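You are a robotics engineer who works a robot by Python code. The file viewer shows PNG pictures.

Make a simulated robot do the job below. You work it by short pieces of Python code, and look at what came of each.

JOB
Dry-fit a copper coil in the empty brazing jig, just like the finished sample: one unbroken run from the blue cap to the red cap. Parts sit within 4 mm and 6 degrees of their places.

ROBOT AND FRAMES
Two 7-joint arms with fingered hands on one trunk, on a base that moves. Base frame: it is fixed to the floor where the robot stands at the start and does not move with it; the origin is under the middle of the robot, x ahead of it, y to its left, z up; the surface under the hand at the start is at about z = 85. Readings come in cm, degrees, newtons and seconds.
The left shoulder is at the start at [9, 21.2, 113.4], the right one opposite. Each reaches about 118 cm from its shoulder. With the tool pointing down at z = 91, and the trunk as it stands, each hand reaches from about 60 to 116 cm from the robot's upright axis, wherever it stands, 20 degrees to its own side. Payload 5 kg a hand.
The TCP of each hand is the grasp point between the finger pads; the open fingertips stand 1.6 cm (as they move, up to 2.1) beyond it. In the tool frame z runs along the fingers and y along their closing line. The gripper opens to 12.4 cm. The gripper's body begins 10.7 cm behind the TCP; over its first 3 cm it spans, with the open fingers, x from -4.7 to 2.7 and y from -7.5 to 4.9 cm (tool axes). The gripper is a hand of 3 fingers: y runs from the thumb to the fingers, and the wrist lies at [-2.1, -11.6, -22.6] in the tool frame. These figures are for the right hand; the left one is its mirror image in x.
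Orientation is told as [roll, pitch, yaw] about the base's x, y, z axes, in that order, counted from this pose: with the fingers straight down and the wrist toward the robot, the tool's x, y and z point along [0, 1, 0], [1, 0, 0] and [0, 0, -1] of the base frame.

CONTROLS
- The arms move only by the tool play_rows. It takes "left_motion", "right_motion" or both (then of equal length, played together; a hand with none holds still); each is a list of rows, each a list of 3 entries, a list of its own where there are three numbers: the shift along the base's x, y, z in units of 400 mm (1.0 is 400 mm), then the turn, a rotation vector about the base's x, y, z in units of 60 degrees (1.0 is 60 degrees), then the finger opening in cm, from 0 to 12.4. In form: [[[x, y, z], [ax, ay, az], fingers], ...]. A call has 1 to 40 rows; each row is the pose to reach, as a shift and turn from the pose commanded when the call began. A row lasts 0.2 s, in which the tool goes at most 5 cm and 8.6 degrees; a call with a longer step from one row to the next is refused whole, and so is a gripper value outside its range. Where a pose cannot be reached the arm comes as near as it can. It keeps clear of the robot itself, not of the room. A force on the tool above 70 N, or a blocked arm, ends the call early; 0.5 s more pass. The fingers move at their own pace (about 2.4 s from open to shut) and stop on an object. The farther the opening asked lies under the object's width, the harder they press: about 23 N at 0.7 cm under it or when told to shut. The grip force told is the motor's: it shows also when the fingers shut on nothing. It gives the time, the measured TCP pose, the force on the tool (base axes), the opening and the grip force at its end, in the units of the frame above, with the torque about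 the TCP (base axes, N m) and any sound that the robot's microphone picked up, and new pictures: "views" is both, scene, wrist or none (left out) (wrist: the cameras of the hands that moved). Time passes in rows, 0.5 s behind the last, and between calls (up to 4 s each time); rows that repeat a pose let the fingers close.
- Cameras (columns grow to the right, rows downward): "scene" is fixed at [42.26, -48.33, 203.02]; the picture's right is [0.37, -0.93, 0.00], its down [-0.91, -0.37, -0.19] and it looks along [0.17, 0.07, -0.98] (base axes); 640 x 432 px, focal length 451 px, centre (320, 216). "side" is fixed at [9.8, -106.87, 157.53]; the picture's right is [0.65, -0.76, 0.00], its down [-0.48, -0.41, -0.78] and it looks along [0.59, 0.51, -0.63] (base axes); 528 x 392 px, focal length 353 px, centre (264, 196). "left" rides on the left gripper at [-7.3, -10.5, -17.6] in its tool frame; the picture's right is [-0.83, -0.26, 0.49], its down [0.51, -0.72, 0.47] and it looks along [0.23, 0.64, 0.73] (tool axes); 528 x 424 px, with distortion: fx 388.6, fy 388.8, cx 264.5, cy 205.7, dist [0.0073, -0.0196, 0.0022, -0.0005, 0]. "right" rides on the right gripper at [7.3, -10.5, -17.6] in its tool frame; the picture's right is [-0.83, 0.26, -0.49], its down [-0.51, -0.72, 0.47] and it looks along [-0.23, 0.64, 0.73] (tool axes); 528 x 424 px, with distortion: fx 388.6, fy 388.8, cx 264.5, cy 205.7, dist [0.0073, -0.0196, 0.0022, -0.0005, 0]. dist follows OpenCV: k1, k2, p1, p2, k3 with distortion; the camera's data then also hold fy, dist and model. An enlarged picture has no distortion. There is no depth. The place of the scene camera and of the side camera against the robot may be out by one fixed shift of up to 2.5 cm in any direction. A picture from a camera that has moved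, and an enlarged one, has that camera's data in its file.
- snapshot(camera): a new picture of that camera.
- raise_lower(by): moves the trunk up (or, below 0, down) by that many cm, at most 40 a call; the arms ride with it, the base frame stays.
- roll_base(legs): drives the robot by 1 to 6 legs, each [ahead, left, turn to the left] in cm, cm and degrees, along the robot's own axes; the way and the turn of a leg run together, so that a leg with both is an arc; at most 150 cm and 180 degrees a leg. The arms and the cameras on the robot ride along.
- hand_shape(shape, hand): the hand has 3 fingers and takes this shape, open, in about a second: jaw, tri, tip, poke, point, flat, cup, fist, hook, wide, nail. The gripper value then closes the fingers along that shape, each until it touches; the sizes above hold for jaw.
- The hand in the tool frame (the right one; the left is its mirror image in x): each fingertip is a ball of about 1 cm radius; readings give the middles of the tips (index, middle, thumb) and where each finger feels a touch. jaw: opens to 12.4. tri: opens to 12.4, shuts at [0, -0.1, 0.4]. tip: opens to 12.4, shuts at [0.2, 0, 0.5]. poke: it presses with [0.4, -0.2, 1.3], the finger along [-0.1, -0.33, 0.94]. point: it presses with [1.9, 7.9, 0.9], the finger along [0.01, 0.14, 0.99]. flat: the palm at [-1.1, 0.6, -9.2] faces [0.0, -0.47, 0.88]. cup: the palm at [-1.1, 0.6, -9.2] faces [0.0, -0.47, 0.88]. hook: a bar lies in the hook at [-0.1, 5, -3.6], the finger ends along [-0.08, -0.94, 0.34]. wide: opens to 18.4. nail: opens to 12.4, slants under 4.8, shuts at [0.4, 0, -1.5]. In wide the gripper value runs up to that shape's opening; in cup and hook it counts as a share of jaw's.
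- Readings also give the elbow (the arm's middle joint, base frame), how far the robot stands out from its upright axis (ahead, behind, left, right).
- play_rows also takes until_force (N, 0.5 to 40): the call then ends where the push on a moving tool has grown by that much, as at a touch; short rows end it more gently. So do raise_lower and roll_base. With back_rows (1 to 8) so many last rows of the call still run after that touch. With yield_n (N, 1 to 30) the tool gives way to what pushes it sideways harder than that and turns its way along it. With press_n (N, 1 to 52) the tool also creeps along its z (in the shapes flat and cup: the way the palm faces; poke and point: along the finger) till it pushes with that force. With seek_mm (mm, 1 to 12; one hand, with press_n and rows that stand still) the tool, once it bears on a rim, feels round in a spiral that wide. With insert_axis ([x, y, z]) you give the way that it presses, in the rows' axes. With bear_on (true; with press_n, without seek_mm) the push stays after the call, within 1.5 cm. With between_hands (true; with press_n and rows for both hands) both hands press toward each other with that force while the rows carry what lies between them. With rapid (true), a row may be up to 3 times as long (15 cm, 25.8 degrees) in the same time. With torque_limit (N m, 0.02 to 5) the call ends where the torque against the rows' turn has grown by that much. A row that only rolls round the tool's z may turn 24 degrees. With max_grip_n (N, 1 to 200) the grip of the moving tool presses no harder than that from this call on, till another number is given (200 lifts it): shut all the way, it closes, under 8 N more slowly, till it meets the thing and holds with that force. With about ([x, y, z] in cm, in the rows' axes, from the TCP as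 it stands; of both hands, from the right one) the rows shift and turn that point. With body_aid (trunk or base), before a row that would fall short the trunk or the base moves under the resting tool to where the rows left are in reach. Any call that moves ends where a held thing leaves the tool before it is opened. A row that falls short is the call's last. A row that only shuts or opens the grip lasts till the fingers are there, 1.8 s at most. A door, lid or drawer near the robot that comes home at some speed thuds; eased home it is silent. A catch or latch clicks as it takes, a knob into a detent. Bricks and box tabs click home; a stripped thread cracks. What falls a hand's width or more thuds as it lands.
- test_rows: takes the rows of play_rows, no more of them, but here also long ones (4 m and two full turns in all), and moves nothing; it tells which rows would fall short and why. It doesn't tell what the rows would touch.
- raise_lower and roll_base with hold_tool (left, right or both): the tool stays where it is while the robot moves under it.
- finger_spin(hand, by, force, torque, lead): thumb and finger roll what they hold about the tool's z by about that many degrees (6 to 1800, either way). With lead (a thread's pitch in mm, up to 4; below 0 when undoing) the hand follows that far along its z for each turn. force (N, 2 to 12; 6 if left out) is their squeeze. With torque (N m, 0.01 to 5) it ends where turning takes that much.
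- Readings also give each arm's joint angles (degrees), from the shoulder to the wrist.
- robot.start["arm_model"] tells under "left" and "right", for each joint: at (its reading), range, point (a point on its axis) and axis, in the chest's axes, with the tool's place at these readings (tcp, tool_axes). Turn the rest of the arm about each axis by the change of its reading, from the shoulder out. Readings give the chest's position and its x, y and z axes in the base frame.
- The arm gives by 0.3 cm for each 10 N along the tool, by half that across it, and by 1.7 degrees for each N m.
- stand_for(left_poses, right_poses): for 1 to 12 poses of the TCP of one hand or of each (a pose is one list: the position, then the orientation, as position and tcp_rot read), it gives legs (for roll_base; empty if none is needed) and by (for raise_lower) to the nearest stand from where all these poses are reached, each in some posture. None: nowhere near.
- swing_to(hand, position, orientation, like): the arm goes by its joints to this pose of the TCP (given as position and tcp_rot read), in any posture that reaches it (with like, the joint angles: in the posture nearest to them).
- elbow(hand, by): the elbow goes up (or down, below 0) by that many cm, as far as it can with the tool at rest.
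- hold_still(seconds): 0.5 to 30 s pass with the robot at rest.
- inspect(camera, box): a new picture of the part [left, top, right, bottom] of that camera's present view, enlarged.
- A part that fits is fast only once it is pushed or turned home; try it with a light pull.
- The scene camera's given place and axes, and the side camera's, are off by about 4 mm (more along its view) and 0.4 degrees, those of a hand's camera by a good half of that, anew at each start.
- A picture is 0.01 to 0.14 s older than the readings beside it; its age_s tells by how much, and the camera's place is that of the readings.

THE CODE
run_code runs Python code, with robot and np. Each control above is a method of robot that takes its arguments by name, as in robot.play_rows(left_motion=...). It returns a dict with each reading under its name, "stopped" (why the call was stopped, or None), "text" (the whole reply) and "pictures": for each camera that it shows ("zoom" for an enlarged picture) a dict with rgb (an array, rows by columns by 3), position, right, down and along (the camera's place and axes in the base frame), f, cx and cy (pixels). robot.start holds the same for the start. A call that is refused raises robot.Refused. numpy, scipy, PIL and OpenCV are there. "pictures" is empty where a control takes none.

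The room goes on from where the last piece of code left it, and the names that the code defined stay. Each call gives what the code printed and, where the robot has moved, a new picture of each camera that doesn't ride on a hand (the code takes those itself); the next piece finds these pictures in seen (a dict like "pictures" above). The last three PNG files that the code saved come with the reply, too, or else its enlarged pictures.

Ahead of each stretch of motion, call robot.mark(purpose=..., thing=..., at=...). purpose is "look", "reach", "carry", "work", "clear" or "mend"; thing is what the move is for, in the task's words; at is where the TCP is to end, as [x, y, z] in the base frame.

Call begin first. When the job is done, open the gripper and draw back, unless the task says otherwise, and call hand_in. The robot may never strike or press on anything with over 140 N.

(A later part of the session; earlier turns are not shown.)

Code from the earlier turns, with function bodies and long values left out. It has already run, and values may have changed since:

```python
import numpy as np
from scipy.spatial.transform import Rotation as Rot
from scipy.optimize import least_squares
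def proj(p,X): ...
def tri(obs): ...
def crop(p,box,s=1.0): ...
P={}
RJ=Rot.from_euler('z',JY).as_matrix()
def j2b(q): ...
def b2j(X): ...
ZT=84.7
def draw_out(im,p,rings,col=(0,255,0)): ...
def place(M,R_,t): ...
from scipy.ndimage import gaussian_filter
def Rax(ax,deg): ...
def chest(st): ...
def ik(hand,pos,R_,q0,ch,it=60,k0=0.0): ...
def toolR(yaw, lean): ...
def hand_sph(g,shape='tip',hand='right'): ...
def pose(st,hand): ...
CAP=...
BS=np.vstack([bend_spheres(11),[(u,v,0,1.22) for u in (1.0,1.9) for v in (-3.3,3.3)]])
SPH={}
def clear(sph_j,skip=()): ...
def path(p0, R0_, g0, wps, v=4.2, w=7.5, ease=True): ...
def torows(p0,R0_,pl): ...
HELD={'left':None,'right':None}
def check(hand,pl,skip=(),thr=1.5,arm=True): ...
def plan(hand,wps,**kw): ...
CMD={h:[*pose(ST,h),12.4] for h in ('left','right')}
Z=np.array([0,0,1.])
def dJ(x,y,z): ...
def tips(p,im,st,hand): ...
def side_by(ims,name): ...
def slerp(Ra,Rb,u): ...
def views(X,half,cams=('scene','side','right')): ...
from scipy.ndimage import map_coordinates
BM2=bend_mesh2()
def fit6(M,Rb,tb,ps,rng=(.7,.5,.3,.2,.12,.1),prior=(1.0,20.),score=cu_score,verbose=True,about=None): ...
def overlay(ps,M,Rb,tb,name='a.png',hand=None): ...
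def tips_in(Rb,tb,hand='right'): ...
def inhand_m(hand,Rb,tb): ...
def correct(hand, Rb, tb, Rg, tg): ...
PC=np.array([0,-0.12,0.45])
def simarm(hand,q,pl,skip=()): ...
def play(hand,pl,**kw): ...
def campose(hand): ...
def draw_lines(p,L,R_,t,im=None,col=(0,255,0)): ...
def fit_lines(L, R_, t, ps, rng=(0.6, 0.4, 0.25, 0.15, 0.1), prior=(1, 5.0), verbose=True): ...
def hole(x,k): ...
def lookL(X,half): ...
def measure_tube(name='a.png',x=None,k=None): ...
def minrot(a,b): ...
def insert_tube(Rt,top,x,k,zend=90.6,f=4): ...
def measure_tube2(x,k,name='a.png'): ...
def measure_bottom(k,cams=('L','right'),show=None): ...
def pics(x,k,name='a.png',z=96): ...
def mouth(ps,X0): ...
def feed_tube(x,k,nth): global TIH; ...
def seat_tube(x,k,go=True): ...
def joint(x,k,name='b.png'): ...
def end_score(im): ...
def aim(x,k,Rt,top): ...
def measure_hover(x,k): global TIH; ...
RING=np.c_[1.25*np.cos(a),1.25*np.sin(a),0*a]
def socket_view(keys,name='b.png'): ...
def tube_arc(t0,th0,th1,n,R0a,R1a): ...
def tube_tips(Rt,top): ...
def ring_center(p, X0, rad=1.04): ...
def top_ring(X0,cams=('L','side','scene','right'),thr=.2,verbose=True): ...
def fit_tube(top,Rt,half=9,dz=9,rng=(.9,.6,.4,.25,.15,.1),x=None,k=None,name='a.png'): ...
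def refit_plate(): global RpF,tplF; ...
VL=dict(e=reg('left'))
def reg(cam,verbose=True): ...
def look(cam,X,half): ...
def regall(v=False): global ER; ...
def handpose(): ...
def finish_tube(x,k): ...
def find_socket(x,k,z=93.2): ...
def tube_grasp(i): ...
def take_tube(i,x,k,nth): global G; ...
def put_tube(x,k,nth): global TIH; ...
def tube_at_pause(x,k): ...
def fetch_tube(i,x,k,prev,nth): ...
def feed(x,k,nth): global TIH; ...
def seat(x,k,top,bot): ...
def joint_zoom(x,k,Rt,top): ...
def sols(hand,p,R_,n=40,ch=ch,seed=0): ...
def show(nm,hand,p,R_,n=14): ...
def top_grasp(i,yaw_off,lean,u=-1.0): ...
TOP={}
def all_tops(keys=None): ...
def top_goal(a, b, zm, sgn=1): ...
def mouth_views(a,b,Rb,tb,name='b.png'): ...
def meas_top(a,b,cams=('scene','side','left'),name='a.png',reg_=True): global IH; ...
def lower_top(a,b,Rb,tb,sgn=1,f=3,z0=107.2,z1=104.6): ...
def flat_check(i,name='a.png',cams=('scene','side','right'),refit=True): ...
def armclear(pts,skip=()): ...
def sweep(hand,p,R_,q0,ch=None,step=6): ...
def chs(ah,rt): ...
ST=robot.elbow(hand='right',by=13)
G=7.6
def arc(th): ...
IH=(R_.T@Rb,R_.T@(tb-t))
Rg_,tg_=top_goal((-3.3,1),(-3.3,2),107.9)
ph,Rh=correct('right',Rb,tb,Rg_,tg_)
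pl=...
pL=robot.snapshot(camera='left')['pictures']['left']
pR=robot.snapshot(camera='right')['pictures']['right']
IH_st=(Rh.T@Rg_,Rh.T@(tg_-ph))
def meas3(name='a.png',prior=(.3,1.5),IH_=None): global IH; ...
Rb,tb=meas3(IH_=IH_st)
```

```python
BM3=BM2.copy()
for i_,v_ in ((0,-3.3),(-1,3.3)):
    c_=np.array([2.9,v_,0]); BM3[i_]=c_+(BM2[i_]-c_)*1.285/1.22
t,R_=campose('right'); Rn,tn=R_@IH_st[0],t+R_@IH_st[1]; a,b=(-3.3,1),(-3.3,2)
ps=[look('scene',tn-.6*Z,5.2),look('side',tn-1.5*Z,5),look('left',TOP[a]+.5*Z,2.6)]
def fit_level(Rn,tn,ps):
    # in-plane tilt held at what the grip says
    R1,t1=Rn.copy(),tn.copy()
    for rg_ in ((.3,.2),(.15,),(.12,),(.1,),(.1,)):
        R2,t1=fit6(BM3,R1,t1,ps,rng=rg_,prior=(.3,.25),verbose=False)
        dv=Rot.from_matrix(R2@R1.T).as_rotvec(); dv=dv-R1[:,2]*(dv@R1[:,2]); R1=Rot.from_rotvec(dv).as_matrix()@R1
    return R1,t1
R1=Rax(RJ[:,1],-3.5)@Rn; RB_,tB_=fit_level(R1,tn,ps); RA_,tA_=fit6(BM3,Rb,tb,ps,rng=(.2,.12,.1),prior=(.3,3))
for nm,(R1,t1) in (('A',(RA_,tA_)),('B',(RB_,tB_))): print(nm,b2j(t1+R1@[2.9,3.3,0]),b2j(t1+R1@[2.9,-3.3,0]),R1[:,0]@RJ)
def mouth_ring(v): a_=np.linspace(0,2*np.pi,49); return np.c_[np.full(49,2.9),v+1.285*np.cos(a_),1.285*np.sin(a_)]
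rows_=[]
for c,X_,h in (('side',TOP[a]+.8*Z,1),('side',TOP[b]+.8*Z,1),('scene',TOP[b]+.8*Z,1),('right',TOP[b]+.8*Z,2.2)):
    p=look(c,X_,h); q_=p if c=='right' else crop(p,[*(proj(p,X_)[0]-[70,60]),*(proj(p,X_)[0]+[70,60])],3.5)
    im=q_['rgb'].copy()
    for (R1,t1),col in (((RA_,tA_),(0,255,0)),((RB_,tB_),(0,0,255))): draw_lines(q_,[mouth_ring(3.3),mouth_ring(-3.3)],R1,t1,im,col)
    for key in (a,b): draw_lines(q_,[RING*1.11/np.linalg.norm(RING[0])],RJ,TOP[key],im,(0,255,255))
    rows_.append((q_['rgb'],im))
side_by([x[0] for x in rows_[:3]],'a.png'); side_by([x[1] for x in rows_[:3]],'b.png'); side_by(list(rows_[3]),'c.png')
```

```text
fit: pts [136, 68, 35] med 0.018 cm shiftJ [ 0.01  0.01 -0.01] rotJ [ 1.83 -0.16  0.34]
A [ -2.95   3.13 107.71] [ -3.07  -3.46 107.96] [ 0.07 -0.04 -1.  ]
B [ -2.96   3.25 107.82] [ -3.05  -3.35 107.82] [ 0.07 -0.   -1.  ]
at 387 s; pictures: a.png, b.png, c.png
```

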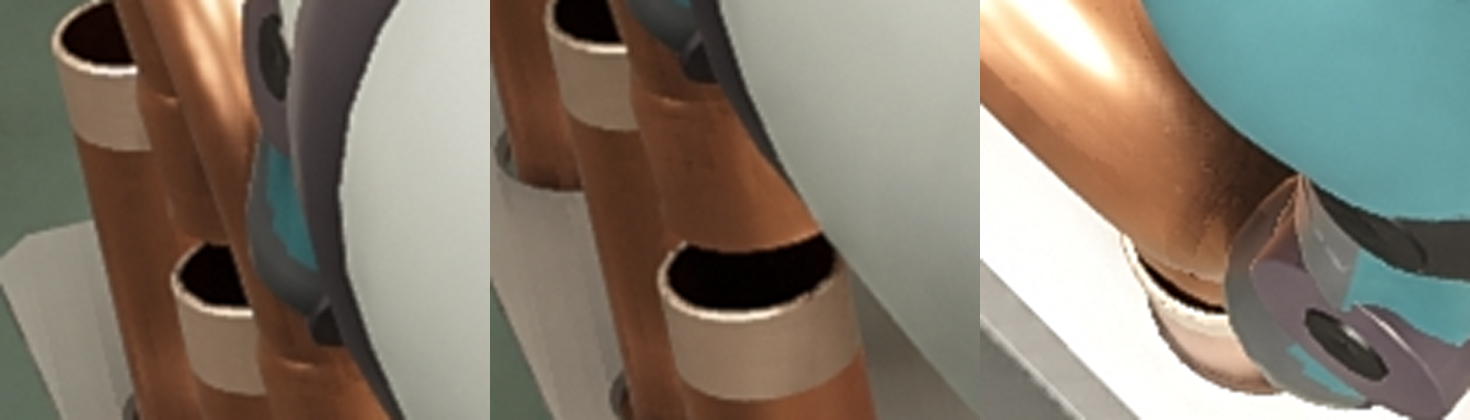

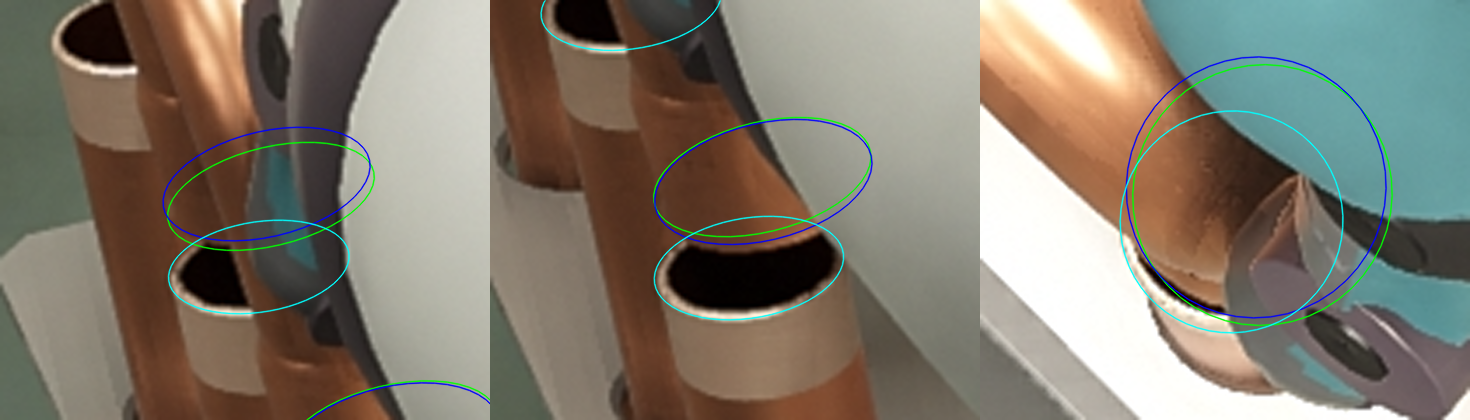

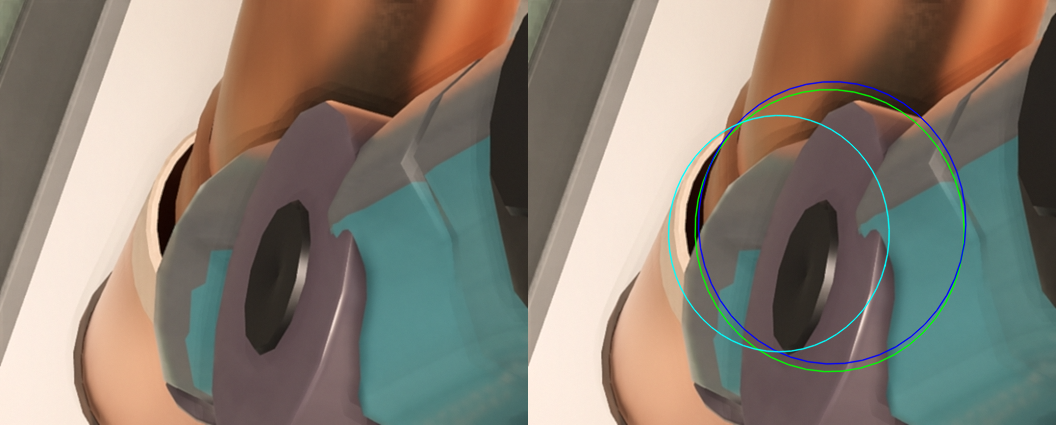

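```python
Rb,tb=RB_,tB_-.02*Z; t,R_=campose('right'); IH_B=(R_.T@Rb,R_.T@(tb-t))
robot.mark(purpose='work',thing='push the third top return bend onto tubes F2 and F3',at=j2b([-3.3,0,109.4]).tolist())
Rg_,tg_=top_goal(a,b,107.25); p0,Rh=correct('right',Rb,tb,Rg_,tg_)
r=play('right',plan('right',[(p0,Rh,G)],v=.3,w=1.3,ease=False))
def meas_level():
    VL['e']=reg('left',False); t,R_=campose('right'); Rn,tn=R_@IH_B[0],t+R_@IH_B[1]
    ps=[look('scene',tn-.6*Z,5.2),look('side',tn-1.5*Z,5),look('left',TOP[a]+.5*Z,2.6)]
    R1,t1=fit_level(Rn,tn,ps); print(b2j(t1+R1@[2.9,3.3,0]),b2j(t1+R1@[2.9,-3.3,0]),R1[:,0]@RJ,'\n by grip',b2j(tn+Rn@[2.9,3.3,0]),b2j(tn+Rn@[2.9,-3.3,0]),'\n tubes',b2j(TOP[a]),b2j(TOP[b])); ims=[]
    for c,X_,h in (('side',TOP[a]+.3*Z,1),('side',TOP[b]+.3*Z,1),('scene',TOP[b]+.3*Z,1),('left',TOP[a]+.3*Z,2.2)):
        p=look(c,X_,h); q_=p if c=='left' else crop(p,[*(proj(p,X_)[0]-[60,60]),*(proj(p,X_)[0]+[60,60])],3.5)
        im=q_['rgb'].copy(); draw_lines(q_,[mouth_ring(3.3),mouth_ring(-3.3)],R1,t1,im,(0,0,255))
        for key in (a,b): draw_lines(q_,[RING*1.11/np.linalg.norm(RING[0])],RJ,TOP[key],im,(0,255,255))
        ims.append(im)
    side_by(ims,'a.png'); return R1,t1
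Rb,tb=meas_level()
```

```text
t=388.8 posJ=[ -3.12   0.05 111.61] F=[ 0.23 -0.55 -0.8 ] T=[0.03 0.01 0.01] gap=7.84 grip=6.0 q=[132, 67, -75, 114, 130, -77, -8] elbow=[ -9. -50. 117.] back=29.1
   ['right_touch: [[-0.06, 4.03, 0.6], -, [-0.19, -4.13, 0.54]]']
   errJ [ 0.18 -0.1  -0.08] rot [-0.04  0.03  0.03]
[ -3.18   3.31 107.11] [ -3.33  -3.29 107.11] [ 0.  0. -1.] 
 by grip [ -3.33   3.32 107.19] [ -3.5   -3.28 107.18] 
 tubes [ -3.26   3.31 106.66] [ -3.42  -3.28 106.66]
at 389 s; pictures: scene, side, a.png
```

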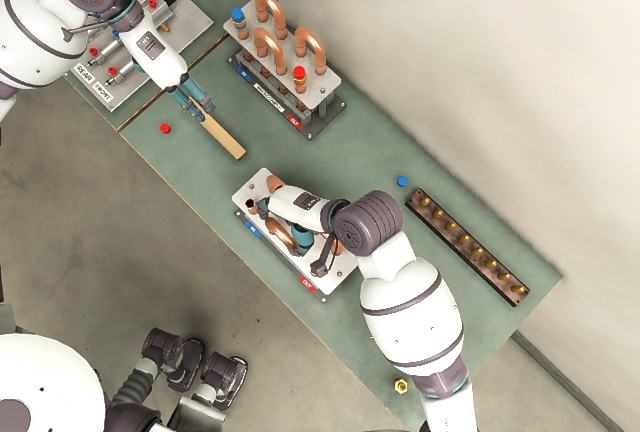

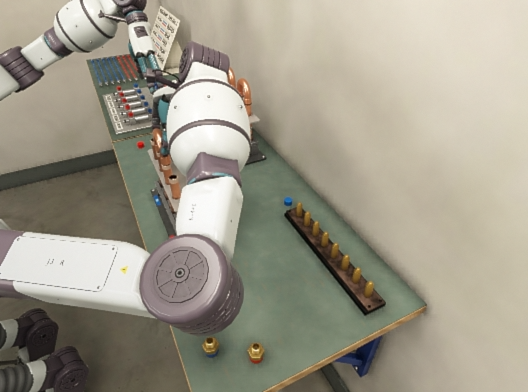

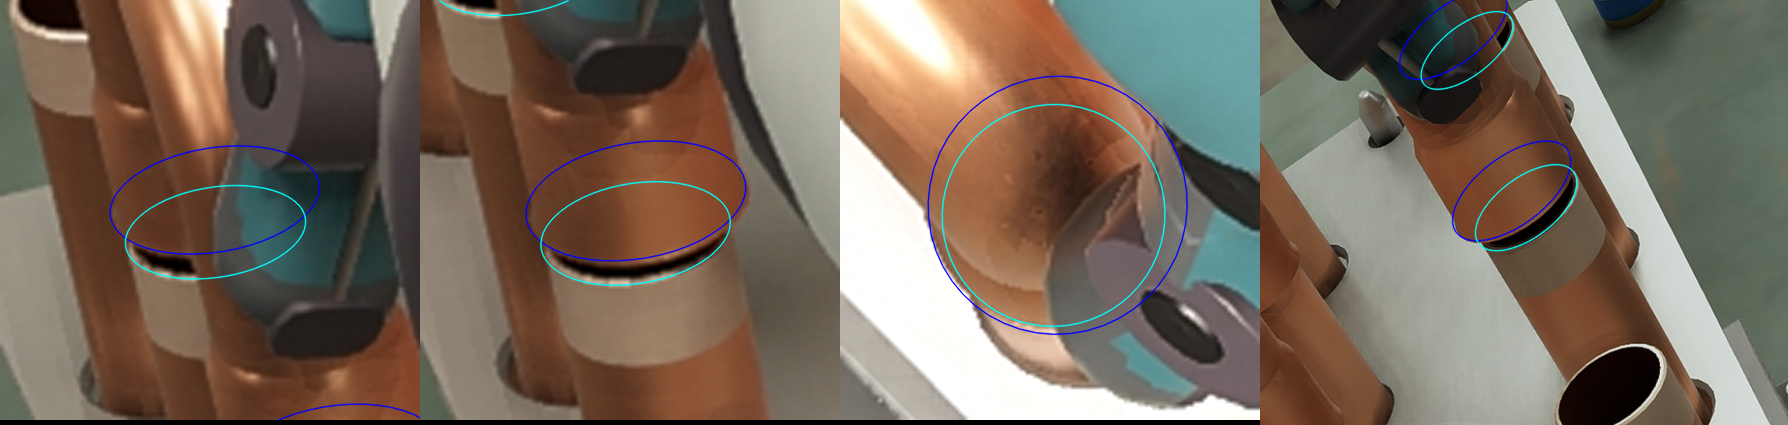

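```python
r=lower_top(a,b,Rb,tb,1,z0=106.95)
VL['e']=reg('left',False); t,R_=campose('right'); Rn,tn=R_@IH_B[0],t+R_@IH_B[1]; print(b2j(tn+Rn@[2.9,3.3,0]),b2j(tn+Rn@[2.9,-3.3,0]))
ps=[look('scene',tn-.6*Z,5.2),look('side',tn-1.5*Z,5),look('left',TOP[a],3.5)]; overlay(ps,BM3,Rn,tn)
```

```text
t=391.6 posJ=[ -3.43   0.07 109.66] F=[-0.09  0.72  0.6 ] T=[-0.03 -0.    0.03] gap=7.82 grip=6.0 q=[130, 68, -76, 115, 128, -75, -9] elbow=[-10. -51. 116.] back=29.0
   ['right_touch: [[-0.11, 4.08, 0.55], -, [-0.11, -4.19, 0.49]]', "stopped in row 11 (right hand): the force on the tool changed by as much as was asked; the commanded pose now lies on the row's line, as far along as the tool got"]
   errJ [-0.07 -0.09  0.48] rot [-0.   -0.03 -0.11]
[ -3.37   3.41 105.08] [ -3.55  -3.19 105.09]
at 392 s; pictures: scene, side, a.png
```

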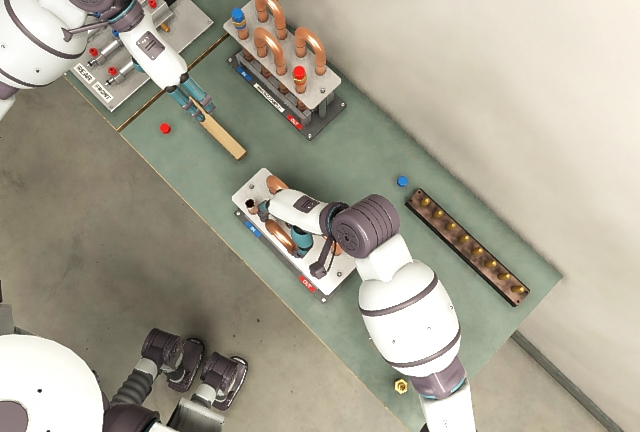

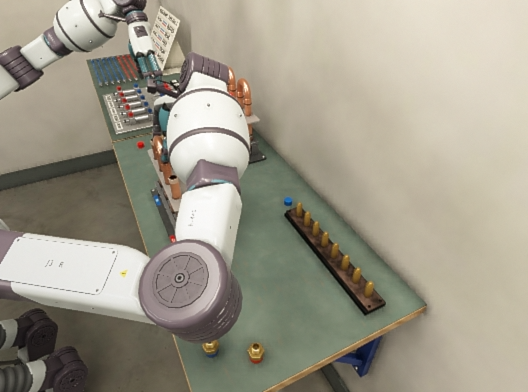

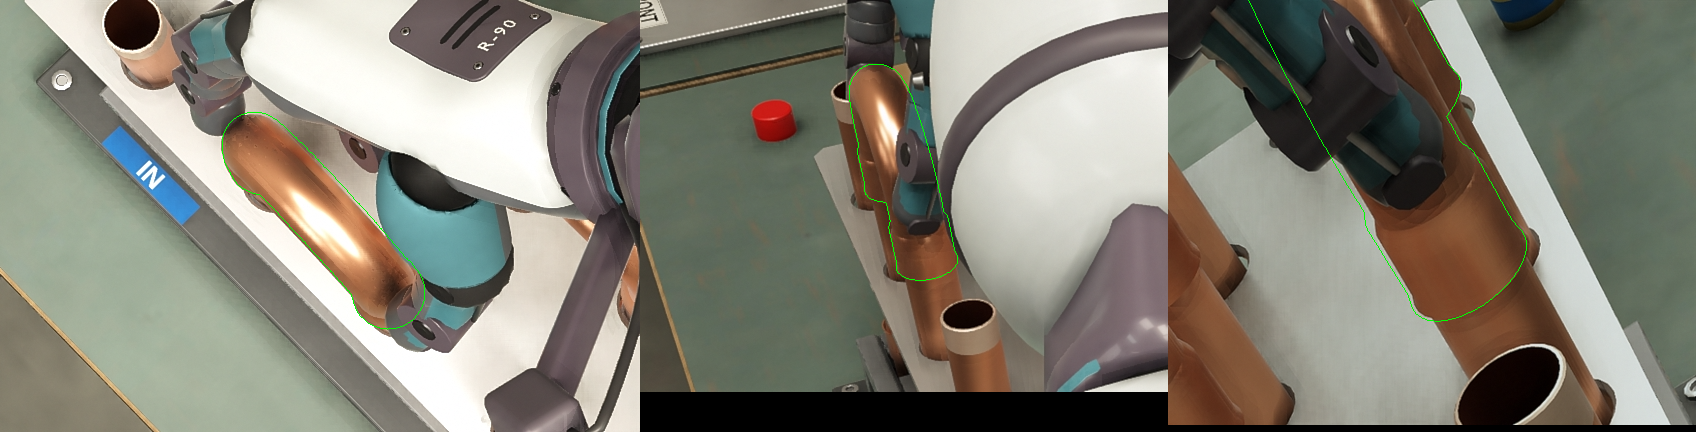

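```python
SPH['top3']=np.c_[b2j(BS[:,:3]@Rg_.T+(tg_*[1,1,0]+[0,0,108.02])),BS[:,3]]
def big(c,X_,w=55,h=60,s=3.3):
    p=look(c,X_,1); uv=proj(p,X_)[0]; return crop(p,[*(uv-[w,h]),*(uv+[w,h])],s)
A_=[big('side',P['fitR']-1.9*Z,75,80,2.6),big('side',P['fitB']-1.9*Z,75,80,2.6),big('scene',P['fitB']-1.5*Z,60,63),big('side',P['capB']-.7*Z,60,63)]
side_by([x['rgb'] for x in A_],'a.png')
A2=[big('scene',P['scapB']-2*Z,75,80,2.6),big('scene',P['scapR']-2*Z,75,80,2.6),big('side',P['scapB']-2*Z),big('side',P['scapR']-2*Z)]
side_by([x['rgb'] for x in A2],'b.png')
import os; print(sorted(os.listdir('.'))); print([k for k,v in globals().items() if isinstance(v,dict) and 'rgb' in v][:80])
```

```text
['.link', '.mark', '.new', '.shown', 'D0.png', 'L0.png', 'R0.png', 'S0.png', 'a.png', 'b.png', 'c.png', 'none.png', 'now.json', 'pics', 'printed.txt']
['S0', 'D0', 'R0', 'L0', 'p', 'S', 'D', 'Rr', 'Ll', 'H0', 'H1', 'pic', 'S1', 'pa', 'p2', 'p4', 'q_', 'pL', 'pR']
at 392 s; pictures: a.png, b.png
```

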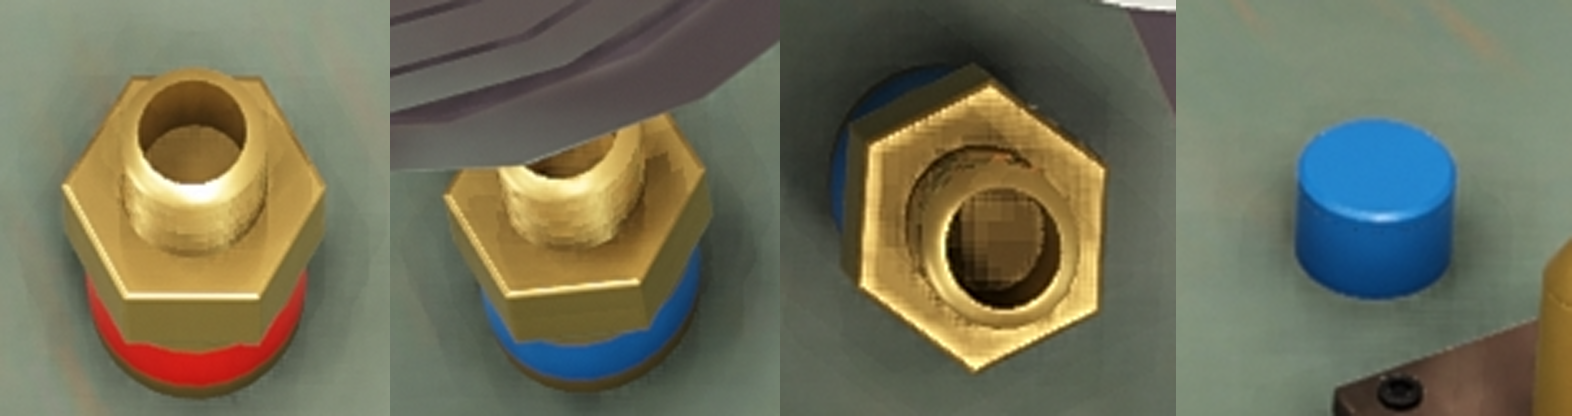

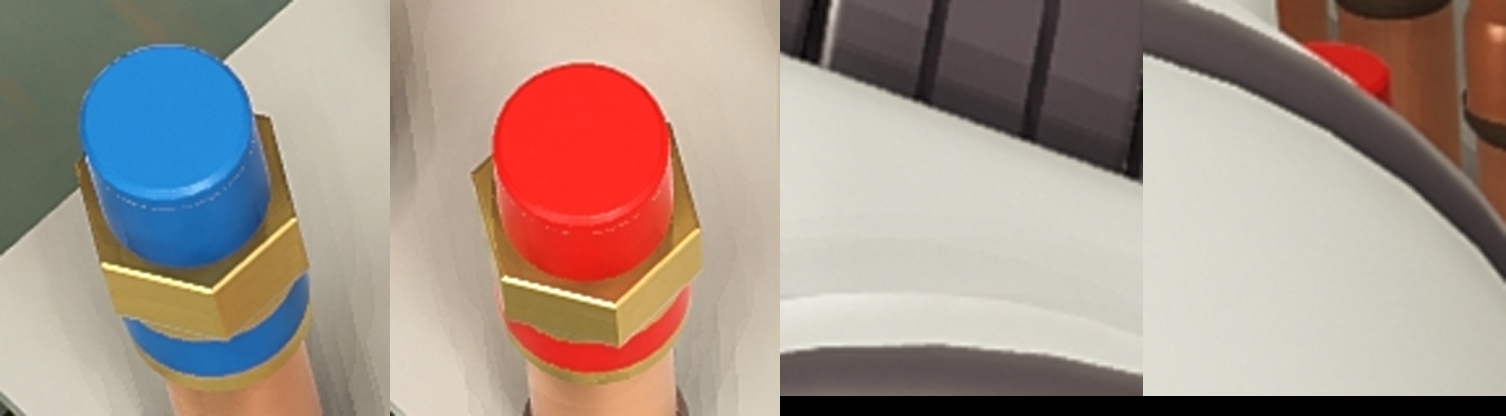

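```python
def hexv(c,z,Rr,ang): a_=np.radians(ang+60*np.arange(6)); return j2b(np.c_[c[0]+Rr*np.cos(a_),c[1]+Rr*np.sin(a_),np.full(6,z)])
def fit_hex(obs,x0,fix=None):
    def res(x):
        V=hexv(x[:2],x[2],x[3],x[4]); r_=[]
        for p,pts_ in obs:
            uv=proj(p,V)
            for q in pts_: d=uv-np.array(q); r_+=list(d[np.linalg.norm(d,axis=1).argmin()])
        if fix: r_+=[(x[i]-v)*1000 for i,v in fix.items()]
        return np.array(r_)
    so=min((least_squares(res,[*x0[:4],a0]) for a0 in (0,20,40)),key=lambda s:s.cost); so.x[4]%=60; print(np.round(so.x,2),'rms px',np.sqrt(np.mean(so.fun**2)).round(1)); return so.x
xb=fit_hex([(A_[2],[(x-780,y) for x,y in [(990,84),(1107,168),(1102,306),(977,371),(862,286),(868,147)]]),(A_[1],[(x-390,y) for x,y in [(445,197),(507,295),(640,281),(705,171)]])],[-7.7,-43,87.5,1.7])
xr=fit_hex([(A_[0],[(63,187),(326,188),(124,295),(260,294),(131,77),(259,76)])],[.1,-48.2,xb[2],xb[3]],fix={2:xb[2]})
xh=fit_hex([(A_[0],[(127,345),(260,344)])],[*xr[:2],86.5,xr[3]],fix={0:xr[0],1:xr[1],3:xr[3]})
X_,e_=tri([(A_[2],np.array([1003-780,248]))  ,(A_[1],np.array([577-390,135]))]); print('stub top',b2j(X_),e_)
p=A_[0]; d=(j2b([*xr[:2],87])-p['position'])@p['along']; print('cm/px',d/p['f'],'stub r',72*d/p['f'],'base r',110*d/p['f'])
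for z in (88.5,88.65,88.8): print(z,proj(p,j2b([*xr[:2],z])))
for nm,p,pts_,P_ in (('sB',A2[0],[(76,163),(104,263),(214,291),(297,219),(269,117)],'scapB'),('sR',A2[1],[(x-390,y) for x,y in [(472,176),(503,277),(617,305),(700,229),(670,124)]],'scapR')):
    c=b2j(P[P_]); fit_hex([(p,pts_)],[c[0],c[1],107.8,xb[3]],fix={0:c[0],1:c[1]}); print(c)
```

```text
[ -7.62 -42.97  87.72   1.65  40.2 ] rms px 1.8
[  0.14 -48.15  87.72   1.68  33.78] rms px 1.5
[  0.14 -48.15  86.47   1.68  33.79] rms px 0.5
stub top [ -7.55 -43.01  88.89] [0.07178084135030031, 0.07178084135030167]
cm/px 0.012923326784014717 stub r 0.9304795284490595 base r 1.4215659462416188
88.5 [[192.85 154.54]]
88.65 [[192.65 148.6 ]]
88.8 [[192.46 142.64]]
[ 24.56  42.91 107.83   1.67  59.74] rms px 2.4
[ 24.56  42.91 109.36]
[ 24.65  23.33 107.48   1.68   0.69] rms px 1.3
[ 24.65  23.33 109.26]
at 392 s; pictures: none, as the robot has not moved
```

```python
FIT={'B':np.array([-7.62,-42.97,40.2]),'R':np.array([.14,-48.15,33.8])}
LF=30
def fit_grasp(n):
    x,y,ang=FIT[n]; Rg=toolR(ang+30,LF); return j2b([x,y,ZT+2.12])-Rg@PC,Rg
gp,Rg=fit_grasp('B'); t,R_,_=CMD['right']; HELD['right']=None
rel=[(t,R_,9.2),(t+.2*Z,R_,9.5),(t+1.0*Z,R_,9.5)]
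pl=path(*rel[-1],[(t+dJ(0,0,5),R_,9.5),(j2b([-6,-20,114]),slerp(R_,Rg,.5),6),(gp+dJ(0,4,11),Rg,4.4),(gp+3.6*Z,Rg,4.4)])
w=check('right',pl,thr=2.0); simarm('right',ST['right_joint angles'],pl); tr=robot.test_rows(right_motion=torows(t,R_,rel+pl))['text']; assert 'every row is in reach' in tr,tr
assert all(v[0]>.8 for v in w.values())
for Y_ in (9.9,-9.9):
    Rq=toolR(90,LF); p_=j2b([-3.3,Y_,107.2])-Rq@PC; s_=hand_sph(4.2,'tip'); W=np.c_[b2j(s_[:,:3]@Rq.T+p_),s_[:,3]]
    q,err,m,pts=ik('right',p_,Rq,ST['right_joint angles'],chest(ST),40,.02); print(Y_,np.round(q),round(err,2),armclear(pts),sorted((round(float(d.min()),1),n) for n,d in clear(W).items())[:4])
robot.mark(purpose='reach',thing='blue fitting',at=gp.tolist())
r=play('right',rel+pl)
def fit_lines(r_=1.68):
    a_=np.linspace(0,2*np.pi,49); c=lambda rr,z: np.c_[rr*np.cos(a_),rr*np.sin(a_),np.full(49,z)]; h=np.radians(60*np.arange(7)); hx=lambda z: np.c_[r_*np.cos(h),r_*np.sin(h),np.full(7,z)]
    return [c(1.42,0),hx(1.48),hx(2.72),c(.7,3.95)]
FL=fit_lines()
def fit_over(Rf,tf,cams=('scene','side','right'),half=3.2,name='a.png',ring=None,tip=True):
    ims=[]
    for c,p in views(tf+1.5*Rf[:,2],half,cams):
        if c in('scene','side'): uv=proj(p,tf+1.5*Rf[:,2])[0]; ppc=p['f']/((tf-p['position'])@p['along']); p=crop(p,[*(uv-half*ppc),*(uv+half*ppc)],420/(2*half*ppc))
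        im=p['rgb'].copy(); draw_lines(p,FL,Rf,tf,im,(0,255,0))
        if ring is not None: draw_lines(p,[RING*1.11/np.linalg.norm(RING[0])],RJ,ring,im,(0,255,255))
        if tip: tips(p,im,ST,'right')
        ims.append(im)
    side_by(ims,name)
def fit_pose(n): x,y,ang=FIT[n]; return RJ@Rax([0,0,1],ang),j2b([x,y,ZT])
regall(); fit_over(*fit_pose('B')); fit_over(*fit_pose('R'),cams=('scene','side'),name='b.png',tip=False)
```

```text
rows 16 near: {'top3': (0.7, 'row2', 'hand0'), 'fitB': (1.9, 'row15', 'hand1')} joint margin 3 q [130. 138. -94. 138. 100. -48. -62.]
  arm clearance (np.float64(13.9), 'top2', 0) margin 3 q [130. 138. -94. 138. 100. -48. -62.] elbow [-63. -64. 110.]
Traceback (most recent call last):
  File "code178", line 9, in <module>
    assert all(v[0]>.8 for v in w.values())
           ~~~^^^^^^^^^^^^^^^^^^^^^^^^^^^^^
AssertionError
at 392 s; pictures: scene, side
```

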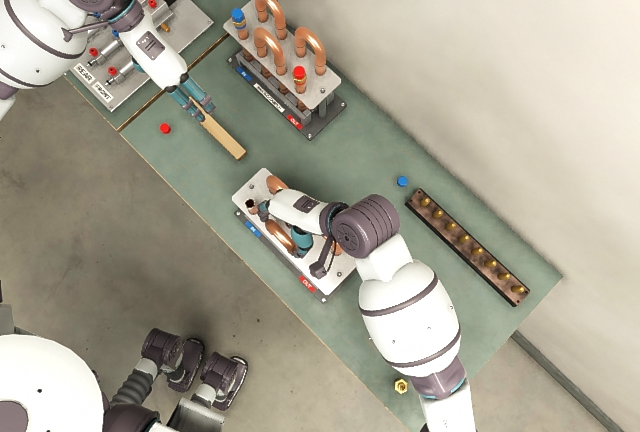

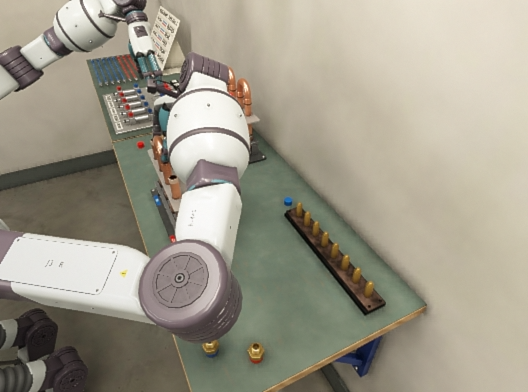

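```python
LF=18
gp,Rg=fit_grasp('B')
pl=path(*rel[-1],[(t+dJ(0,0,8),R_,9.5),(j2b([-2,-20,116]),slerp(R_,Rg,.35),6),(gp+dJ(1,2,12),slerp(R_,Rg,.9),4.4),(gp+3.6*Z,Rg,4.4)])
w=check('right',pl,thr=2.0); simarm('right',ST['right_joint angles'],pl); tr=robot.test_rows(right_motion=torows(t,R_,rel+pl))['text']; assert 'every row is in reach' in tr,tr
assert all(v[0]>.8 for v in w.values())
for Y_ in (9.9,-9.9):
    Rq=toolR(90,LF); p_=j2b([-3.3,Y_,107.2])-Rq@PC; s_=hand_sph(4.2,'tip'); W=np.c_[b2j(s_[:,:3]@Rq.T+p_),s_[:,3]]
    q,err,m,pts=ik('right',p_,Rq,ST['right_joint angles'],chest(ST),40,.02); print(Y_,np.round(q),round(err,2),armclear(pts),sorted((round(float(d.min()),1),n) for n,d in clear(W).items())[:4])
robot.mark(purpose='reach',thing='blue fitting',at=gp.tolist())
r=play('right',rel+pl)
def fit_lines(r_=1.68):
    a_=np.linspace(0,2*np.pi,49); c=lambda rr,z: np.c_[rr*np.cos(a_),rr*np.sin(a_),np.full(49,z)]; h=np.radians(60*np.arange(7)); hx=lambda z: np.c_[r_*np.cos(h),r_*np.sin(h),np.full(7,z)]
    return [c(1.42,0),hx(1.48),hx(2.72),c(.7,3.95)]
FL=fit_lines()
def fit_over(Rf,tf,cams=('scene','side','right'),half=3.2,name='a.png',ring=None,tip=True):
    ims=[]
    for c,p in views(tf+1.5*Rf[:,2],half,cams):
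        if c in('scene','side'): uv=proj(p,tf+1.5*Rf[:,2])[0]; ppc=p['f']/((tf-p['position'])@p['along']); p=crop(p,[*(uv-half*ppc),*(uv+half*ppc)],420/(2*half*ppc))
        im=p['rgb'].copy(); draw_lines(p,FL,Rf,tf,im,(0,255,0))
        if ring is not None: draw_lines(p,[RING*1.11/np.linalg.norm(RING[0])],RJ,ring,im,(0,255,255))
        if tip: tips(p,im,ST,'right')
        ims.append(im)
    side_by(ims,name)
def fit_pose(n): x,y,ang=FIT[n]; return RJ@Rax([0,0,1],ang),j2b([x,y,ZT])
regall(); fit_over(*fit_pose('B')); fit_over(*fit_pose('R'),cams=('scene','side'),name='b.png',tip=False)
```

```text
rows 17 near: {'top3': (1.3, 'row0', 'hand1'), 'fitB': (1.9, 'row16', 'hand1')} joint margin 12 q [126. 132. -91. 132. 109. -56. -59.]
  arm clearance (np.float64(13.9), 'top2', 0) margin 12 q [126. 132. -91. 132. 109. -56. -59.] elbow [-58. -66. 112.]
9.9 [134.  58. -76. 131.  88. -68.   4.] 0.0 (11.3, 'top2') [(1.2, 'T-3.3_0'), (1.4, 'top3'), (1.8, 'T-3.3_1'), (4.4, 'top1')]
-9.9 [130.  86. -69. 136. 104. -68. -20.] 0.0 (21.7, 'T-3.3_3') [(0.4, 'top3'), (1.3, 'T-3.3_3'), (1.6, 'T-3.3_2'), (3.7, 'top2')]
 t=397.1 posJ=[ -7.65 -42.9   90.77] F=[ 0.76  0.76 -0.3 ] T=[0.01 0.01 0.02] gap=4.46 grip=0.1 q=[137, 132, -96, 132, 104, -62, -57] elbow=[-58. -65. 106.] back=29.0
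   errJ [ 0.06 -0.09 -0.36] rot [-0.09  0.03 -0.11]
at 397 s; pictures: scene, side, a.png, b.png
```

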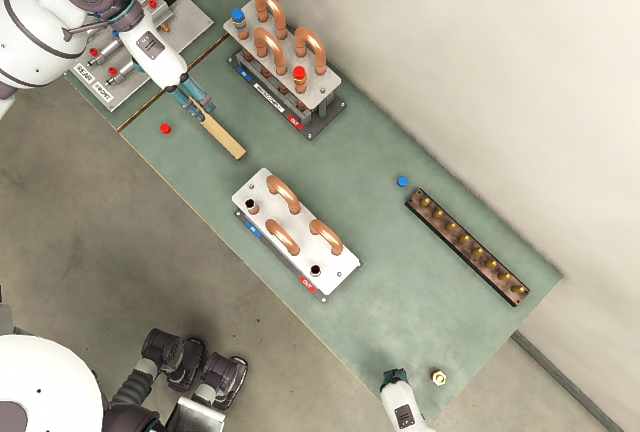

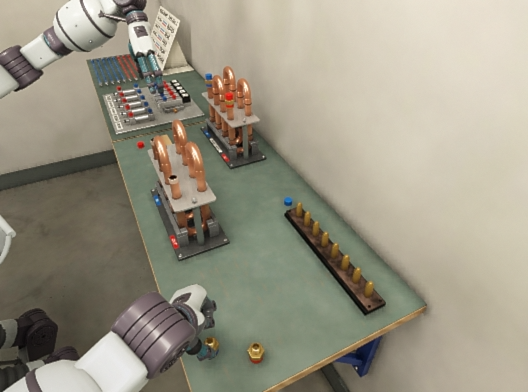

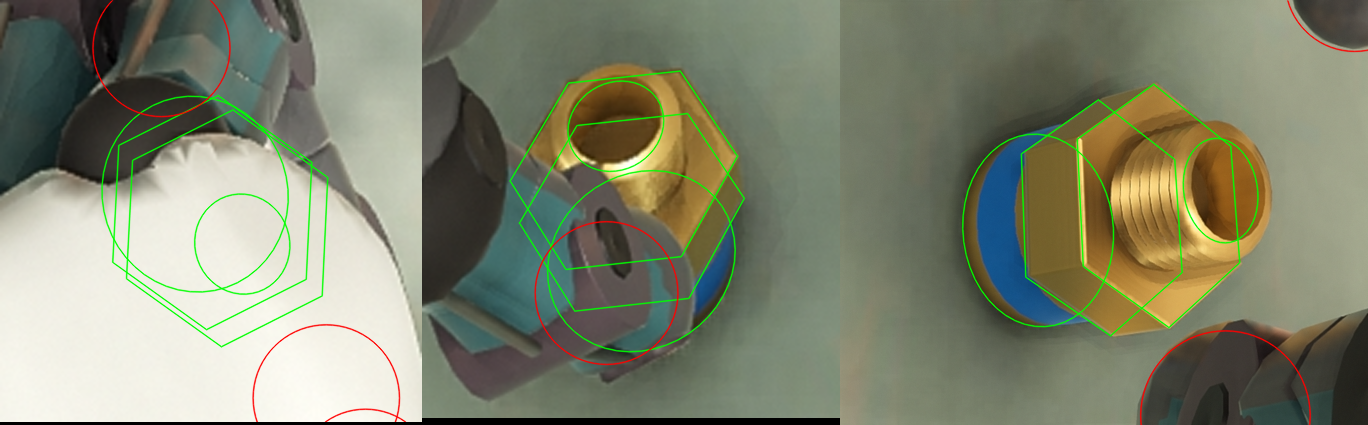

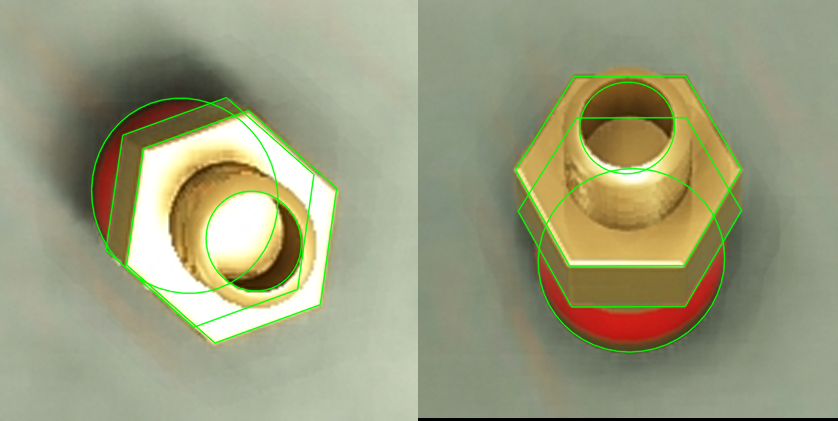

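```python
FL[3][:,2]=4.05
all_tops(keys=[(-3.3,0),(-3.3,3)])
for nm,(a_,b_) in {'top1':((3.3,0),(3.3,1)),'top2':((3.3,2),(3.3,3)),'top3':((-3.3,1),(-3.3,2))}.items():
    R0b,t0b=top_goal(a_,b_,105.12); ps=[p for c,p in views(t0b,6,('scene','side'))]; R1,t1=fit6(BM3,R0b,t0b,ps,rng=(.25,.15,.1),prior=(.3,2),verbose=False); print(nm,b2j(t1),R1[:,0]@RJ)
t,R_=handpose(); e=.5*(t-CMD['right'][0])+.5*(pose(ST,'right')[0]-CMD['right'][0]); print('err',e@RJ); CMD['right'][0]=CMD['right'][0]+e*.6
r=play('right',[(gp+2.2*Z,Rg,4.3),(gp+.9*Z,Rg,4.1),(gp+.25*Z,Rg,4.0),(gp,Rg,4.0)],until_force=4); assert not r['stopped']
print(tips_in(*fit_pose('B')))
G=2.0; r=play('right',[(gp,Rg,G)]*3,max_grip_n=8); print(tips_in(*fit_pose('B')))
assert 2.2<r['right_finger_gap']<3.2 and r['right_grip_force']>4
IH=inhand_m('right',*fit_pose('B')); CAP.pop('fitB')
HELD['right']=np.array([[*(IH[0]@[0,0,z]+IH[1]),rr] for z,rr in ((1.0,1.5),(2.1,1.7),(3.2,.95))])
robot.mark(purpose='carry',thing='blue fitting onto the IN tube',at=j2b([-3.4,9.9,107.6]).tolist())
r=play('right',[(gp+dz*Z+dJ(dx,0,0),Rg,G) for dz,dx in ((.3,0),(1.0,0),(2.1,.3),(3.0,.7),(3.4,.9))])
regall(); t,R_=handpose(); fit_over(R_@IH[0],t+R_@IH[1],cams=('side','right'))
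```

```text
ring [ -3.36   9.89 106.66] [0.03 0.01 0.03] ['L 0.45', 'side 0.20', 'scene 0.45']
  ring [ -3.3   -9.87 106.63] [0.02 0.02] ['side 0.45', 'scene 0.45']
top1 [  3.21   6.57 108.04] [-0.   -0.01 -1.  ]
top2 [  3.19  -6.55 108.02] [ 0.    0.01 -1.  ]
top3 [ -3.42   0.03 108.02] [ 0.   -0.02 -1.  ]
err [ 0.13 -0.06 -0.34]
 t=398.9 posJ=[ -7.72 -42.73  87.53] F=[-0.11 -1.02 -0.4 ] T=[-0.01  0.04  0.01] gap=4.14 grip=0.0 q=[137, 133, -99, 132, 102, -59, -58] elbow=[-58. -66. 106.] back=29.0
   errJ [-0.01  0.08  0.  ] rot [-0.09  0.03 -0.11]
[array([2.69, 1.73, 2.01]), array([-2.65, -1.25,  2.19])]
 t=400.6 posJ=[ -7.74 -42.73  87.53] F=[ 0.2  0.3 -1.6] T=[0.02 0.01 0.01] gap=2.98 grip=8.4 q=[137, 133, -99, 132, 102, -59, -58] elbow=[-58. -65. 106.] back=29.0
   ['right_touch: [[0.03, 1.59, 0.47], -, [0.01, -1.78, 0.26]]']
   errJ [-0.03  0.08  0.  ] rot [ 0.   -0.   -0.11]
[array([2.03, 1.41, 1.99]), array([-2.06, -1.13,  2.27])]
 t=402.1 posJ=[ -6.77 -42.74  91.05] F=[ 0.11  0.26 -0.9 ] T=[-0.01  0.01 -0.01] gap=2.96 grip=8.2 q=[137, 131, -95, 131, 105, -62, -56] elbow=[-57. -66. 106.] back=29.0
   ['right_touch: [[0.07, 1.56, 0.52], -, [0.0, -1.84, 0.35]]']
   errJ [0.04 0.07 0.12] rot [ 0.   -0.   -0.11]
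at 402 s; pictures: scene, side, a.png
```

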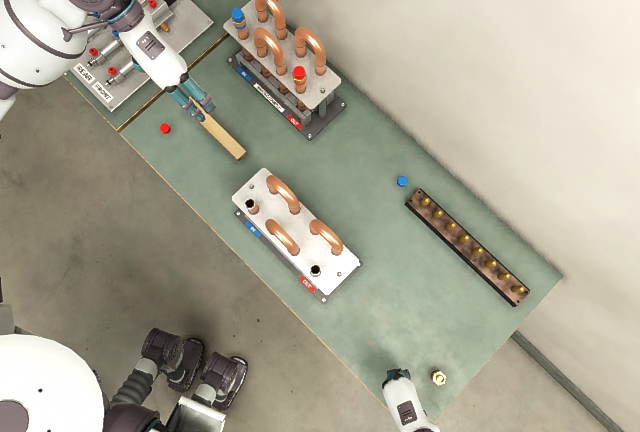

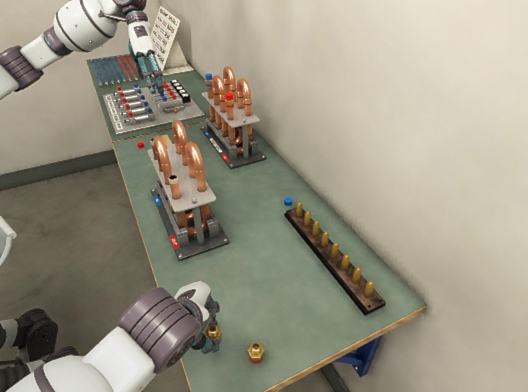

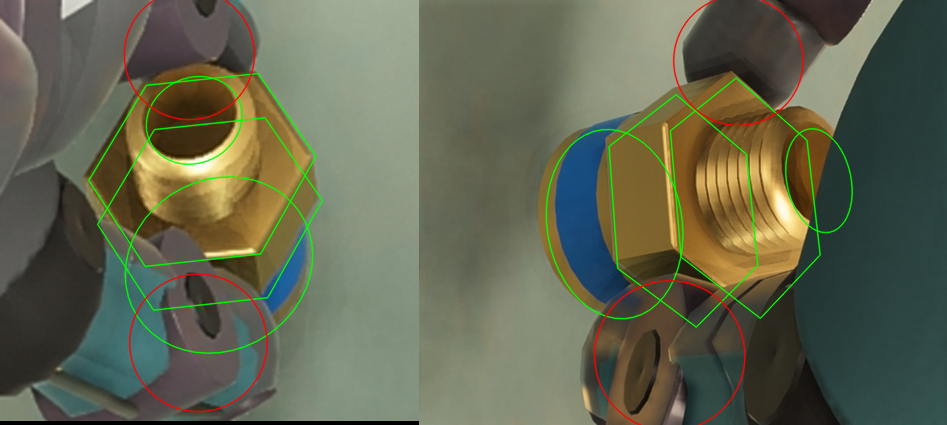

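```python
def fit_edges(p,Rf,tf):
    # visible model edges: points and tangents in the fitting's frame
    c=Rf.T@(np.array(p['position'])-tf); out=[]; h=np.radians(60*np.arange(7)); V=np.c_[1.68*np.cos(h),1.68*np.sin(h)]
    vis=[(c[:2]-(V[i]+V[i+1])/2)@(V[i]+V[i+1])>0 for i in range(6)]; d=c[:2]/np.linalg.norm(c[:2]); sl=np.linalg.norm(c[:2])/max(c[2]-2.7,1e-3)
    def behind_stub(q): along=-(q@d); lat=abs(q[0]*d[1]-q[1]*d[0]); return along>0 and np.hypot(max(0,along-1.35*sl),lat)<1.0
    for i in range(6):
        for s in np.linspace(.15,.85,7):
            q=V[i]+(V[i+1]-V[i])*s; tg=np.r_[V[i+1]-V[i],0]
            if not behind_stub(q): out.append((np.r_[q,2.72],tg))
            if vis[i]: out.append((np.r_[q,1.48],tg))
        if (vis[i] or vis[i-1]) and sl>.35:
            for z in np.linspace(1.65,2.55,5): out.append((np.r_[V[i],z],np.array([0,0,1.])))
    a0=np.arctan2(d[1],d[0])
    if sl>.3:
        for a_ in a0+np.radians(np.linspace(-75,75,21)): out.append((np.array([1.42*np.cos(a_),1.42*np.sin(a_),0]),np.array([-np.sin(a_),np.cos(a_),0])))
    for a_ in np.radians(np.arange(0,360,20)): out.append((np.array([.7*np.cos(a_),.7*np.sin(a_),4.05]),np.array([-np.sin(a_),np.cos(a_),0])))
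    return np.array([o[0] for o in out]),np.array([o[1] for o in out])
def edge_fit(edges,Rf,tf,ps,rng=(.3,.2,.12,.08,.06),prior=(.3,3.),piv=2.0):
    ims=[gaussian_filter(p['rgb'].astype(np.float32),(1,1,0)) for p in ps]; R00=Rf.copy(); c00=tf+piv*Rf[:,2]
    for rg_ in rng:
        data=[]
        for p,im in zip(ps,ims):
            V,T=edges(p,Rf,tf); W=V@Rf.T+tf; uv=proj(p,W); tg=proj(p,W+.01*T@Rf.T)-uv; n=np.c_[-tg[:,1],tg[:,0]]; n/=np.linalg.norm(n,axis=1)[:,None]
            ppc=p['f']/((tf-p['position'])@p['along']); L=max(2.5,rg_*ppc); o=np.arange(-L-1.5,L+1.6,.5); pts=uv[:,None]+o[None,:,None]*n[:,None]
            pr=np.stack([map_coordinates(im[...,c],[pts[...,1],pts[...,0]],order=1,cval=np.nan) for c in range(3)],-1); gd=np.nan_to_num(np.linalg.norm(pr[:,6:]-pr[:,:-6],axis=2)); oo=o[3:-3]
            j=(gd*(1-.5*(oo/L)**2)).argmax(1); ok=(gd[np.arange(len(j)),j]>14)&(j>0)&(j<len(oo)-1); data.append((p,V[ok],uv[ok]+oo[j][ok,None]*n[ok],n[ok],ppc))
        c0=tf+piv*Rf[:,2]
        def upd(x): R_=Rot.from_rotvec(np.radians(x[3:])).as_matrix()@Rf; return R_,c0+x[:3]-piv*R_[:,2]
        def res(x):
            R_,t=upd(x); r_=[((proj(p,V@R_.T+t)-e)*n).sum(1)/ppc/.03 for p,V,e,n,ppc in data if len(V)]
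            return np.concatenate(r_+[(c0+x[:3]-c00)/prior[0],np.degrees(Rot.from_matrix(R_@R00.T).as_rotvec())/prior[1]])
        so=least_squares(res,np.zeros(6),loss='cauchy',f_scale=max(1,rg_/.1)); Rf,tf=upd(so.x)
    print('  edge fit pts',[len(d[1]) for d in data],'med %.3f'%(np.median(np.abs(so.fun[:-6]))*.03),'shift',(tf+piv*Rf[:,2]-c00)@RJ,'rot',np.degrees(Rot.from_matrix(Rf@R00.T).as_rotvec())@RJ); return Rf,tf
ps=[look('right',t,3.2)]; Rf,tf=edge_fit(fit_edges,R_@IH[0],t+R_@IH[1],ps+[look('side',t,3.2)],prior=(.2,2.)); IH=(R_.T@Rf,R_.T@(tf-t))
def fit_goal(key,z,Rf):
    ang=np.degrees(np.arctan2(*(Rf[:,0]@RJ)[[1,0]])); c=TOP[key].copy(); c[2]=z; return RJ@Rax([0,0,1],np.round(ang/60)*60),c
Rg_,tg_=fit_goal((-3.3,0),107.7,Rf); tc,Rc,_=CMD['right']; Rh=Rg_@IH[0].T; ph=tg_-Rh@IH[1]; print(b2j(ph),Rh[:,1]@RJ,Rh[:,2]@RJ)
pl=plan('right',[(j2b([-1,-36,104]),slerp(Rc,Rh,.3),G),(j2b([0,-20,118]),slerp(Rc,Rh,.7),G),(j2b([-2.5,7.5,119.5]),Rh,G),(ph+3.5*Z,Rh,G)],v=3.4)+[(ph+1.7*Z,Rh,G),(ph+.5*Z,Rh,G),(ph,Rh,G)]
w=check('right',pl,thr=2.0); simarm('right',ST['right_joint angles'],pl); tr=robot.test_rows(right_motion=torows(tc,Rc,pl))['text']; assert 'every row is in reach' in tr,tr
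assert all(v[0]>1.2 for n,v in w.items() if n!='T-3.3_0')
r=play('right',pl)
def meas_fit(key,cams=('scene','side','left','right'),use=None):
    global IH
    regall(); t,R_=handpose(); Rn,tn=R_@IH[0],t+R_@IH[1]; vs=views(tn+1.2*Z,3.4,cams)
    Rf,tf=edge_fit(fit_edges,Rn,tn,[p for c,p in vs if use is None or c in use],prior=(.25,1.5)); print('  mouth',b2j(tf),'by grip',b2j(tn),'tube',b2j(TOP[key]),'axis',Rf[:,2]@RJ,'hex %.1f'%((np.degrees(np.arctan2(*(Rf[:,0]@RJ)[[1,0]]))+30)%60-30))
    fit_over(Rf,tf,cams,half=3.4,ring=TOP[key],tip=False); return Rf,tf
Rf,tf=meas_fit((-3.3,0))
```

```text
edge fit pts [75, 84] med 0.018 shift [-0.02  0.13 -0.08] rot [ 0.63 -0.04 -0.34]
[ -3.49   9.97 110.33] [-0.    1.   -0.01] [ 0.31 -0.01 -0.95]
 rows 26 near: {'T-3.3_0': (0.3, 'row25', 'held')} joint margin 13 q [125.  55. -63. 129.  88. -77.   3.]
  arm clearance (np.float64(11.0), 'top2', 25) margin 13 q [125.  55. -63. 129.  88. -77.   3.] elbow [ -4. -42. 115.]
 t=407.6 posJ=[ -3.55   9.9  110.44] F=[0.09 0.04 0.  ] T=[-0.01 -0.    0.01] gap=2.95 grip=8.0 q=[137, 57, -76, 129, 91, -70, 4] elbow=[ -6. -44. 121.] back=29.0
   ['right_touch: [[-0.18, 1.61, 0.55], -, [0.03, -1.61, 0.38]]']
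   errJ [-0.06 -0.07  0.11] rot [-0.09  0.17 -0.24]
  edge fit pts [37, 13, 66, 81] med 0.018 shift [-0.02 -0.07  0.04] rot [-1.33 -0.4  -1.26]
  mouth [ -3.31   9.81 107.69] by grip [ -3.31   9.92 107.65] tube [ -3.36   9.89 106.66] axis [-0.01  0.03  1.  ] hex -1.4
at 408 s; pictures: scene, side, a.png
```

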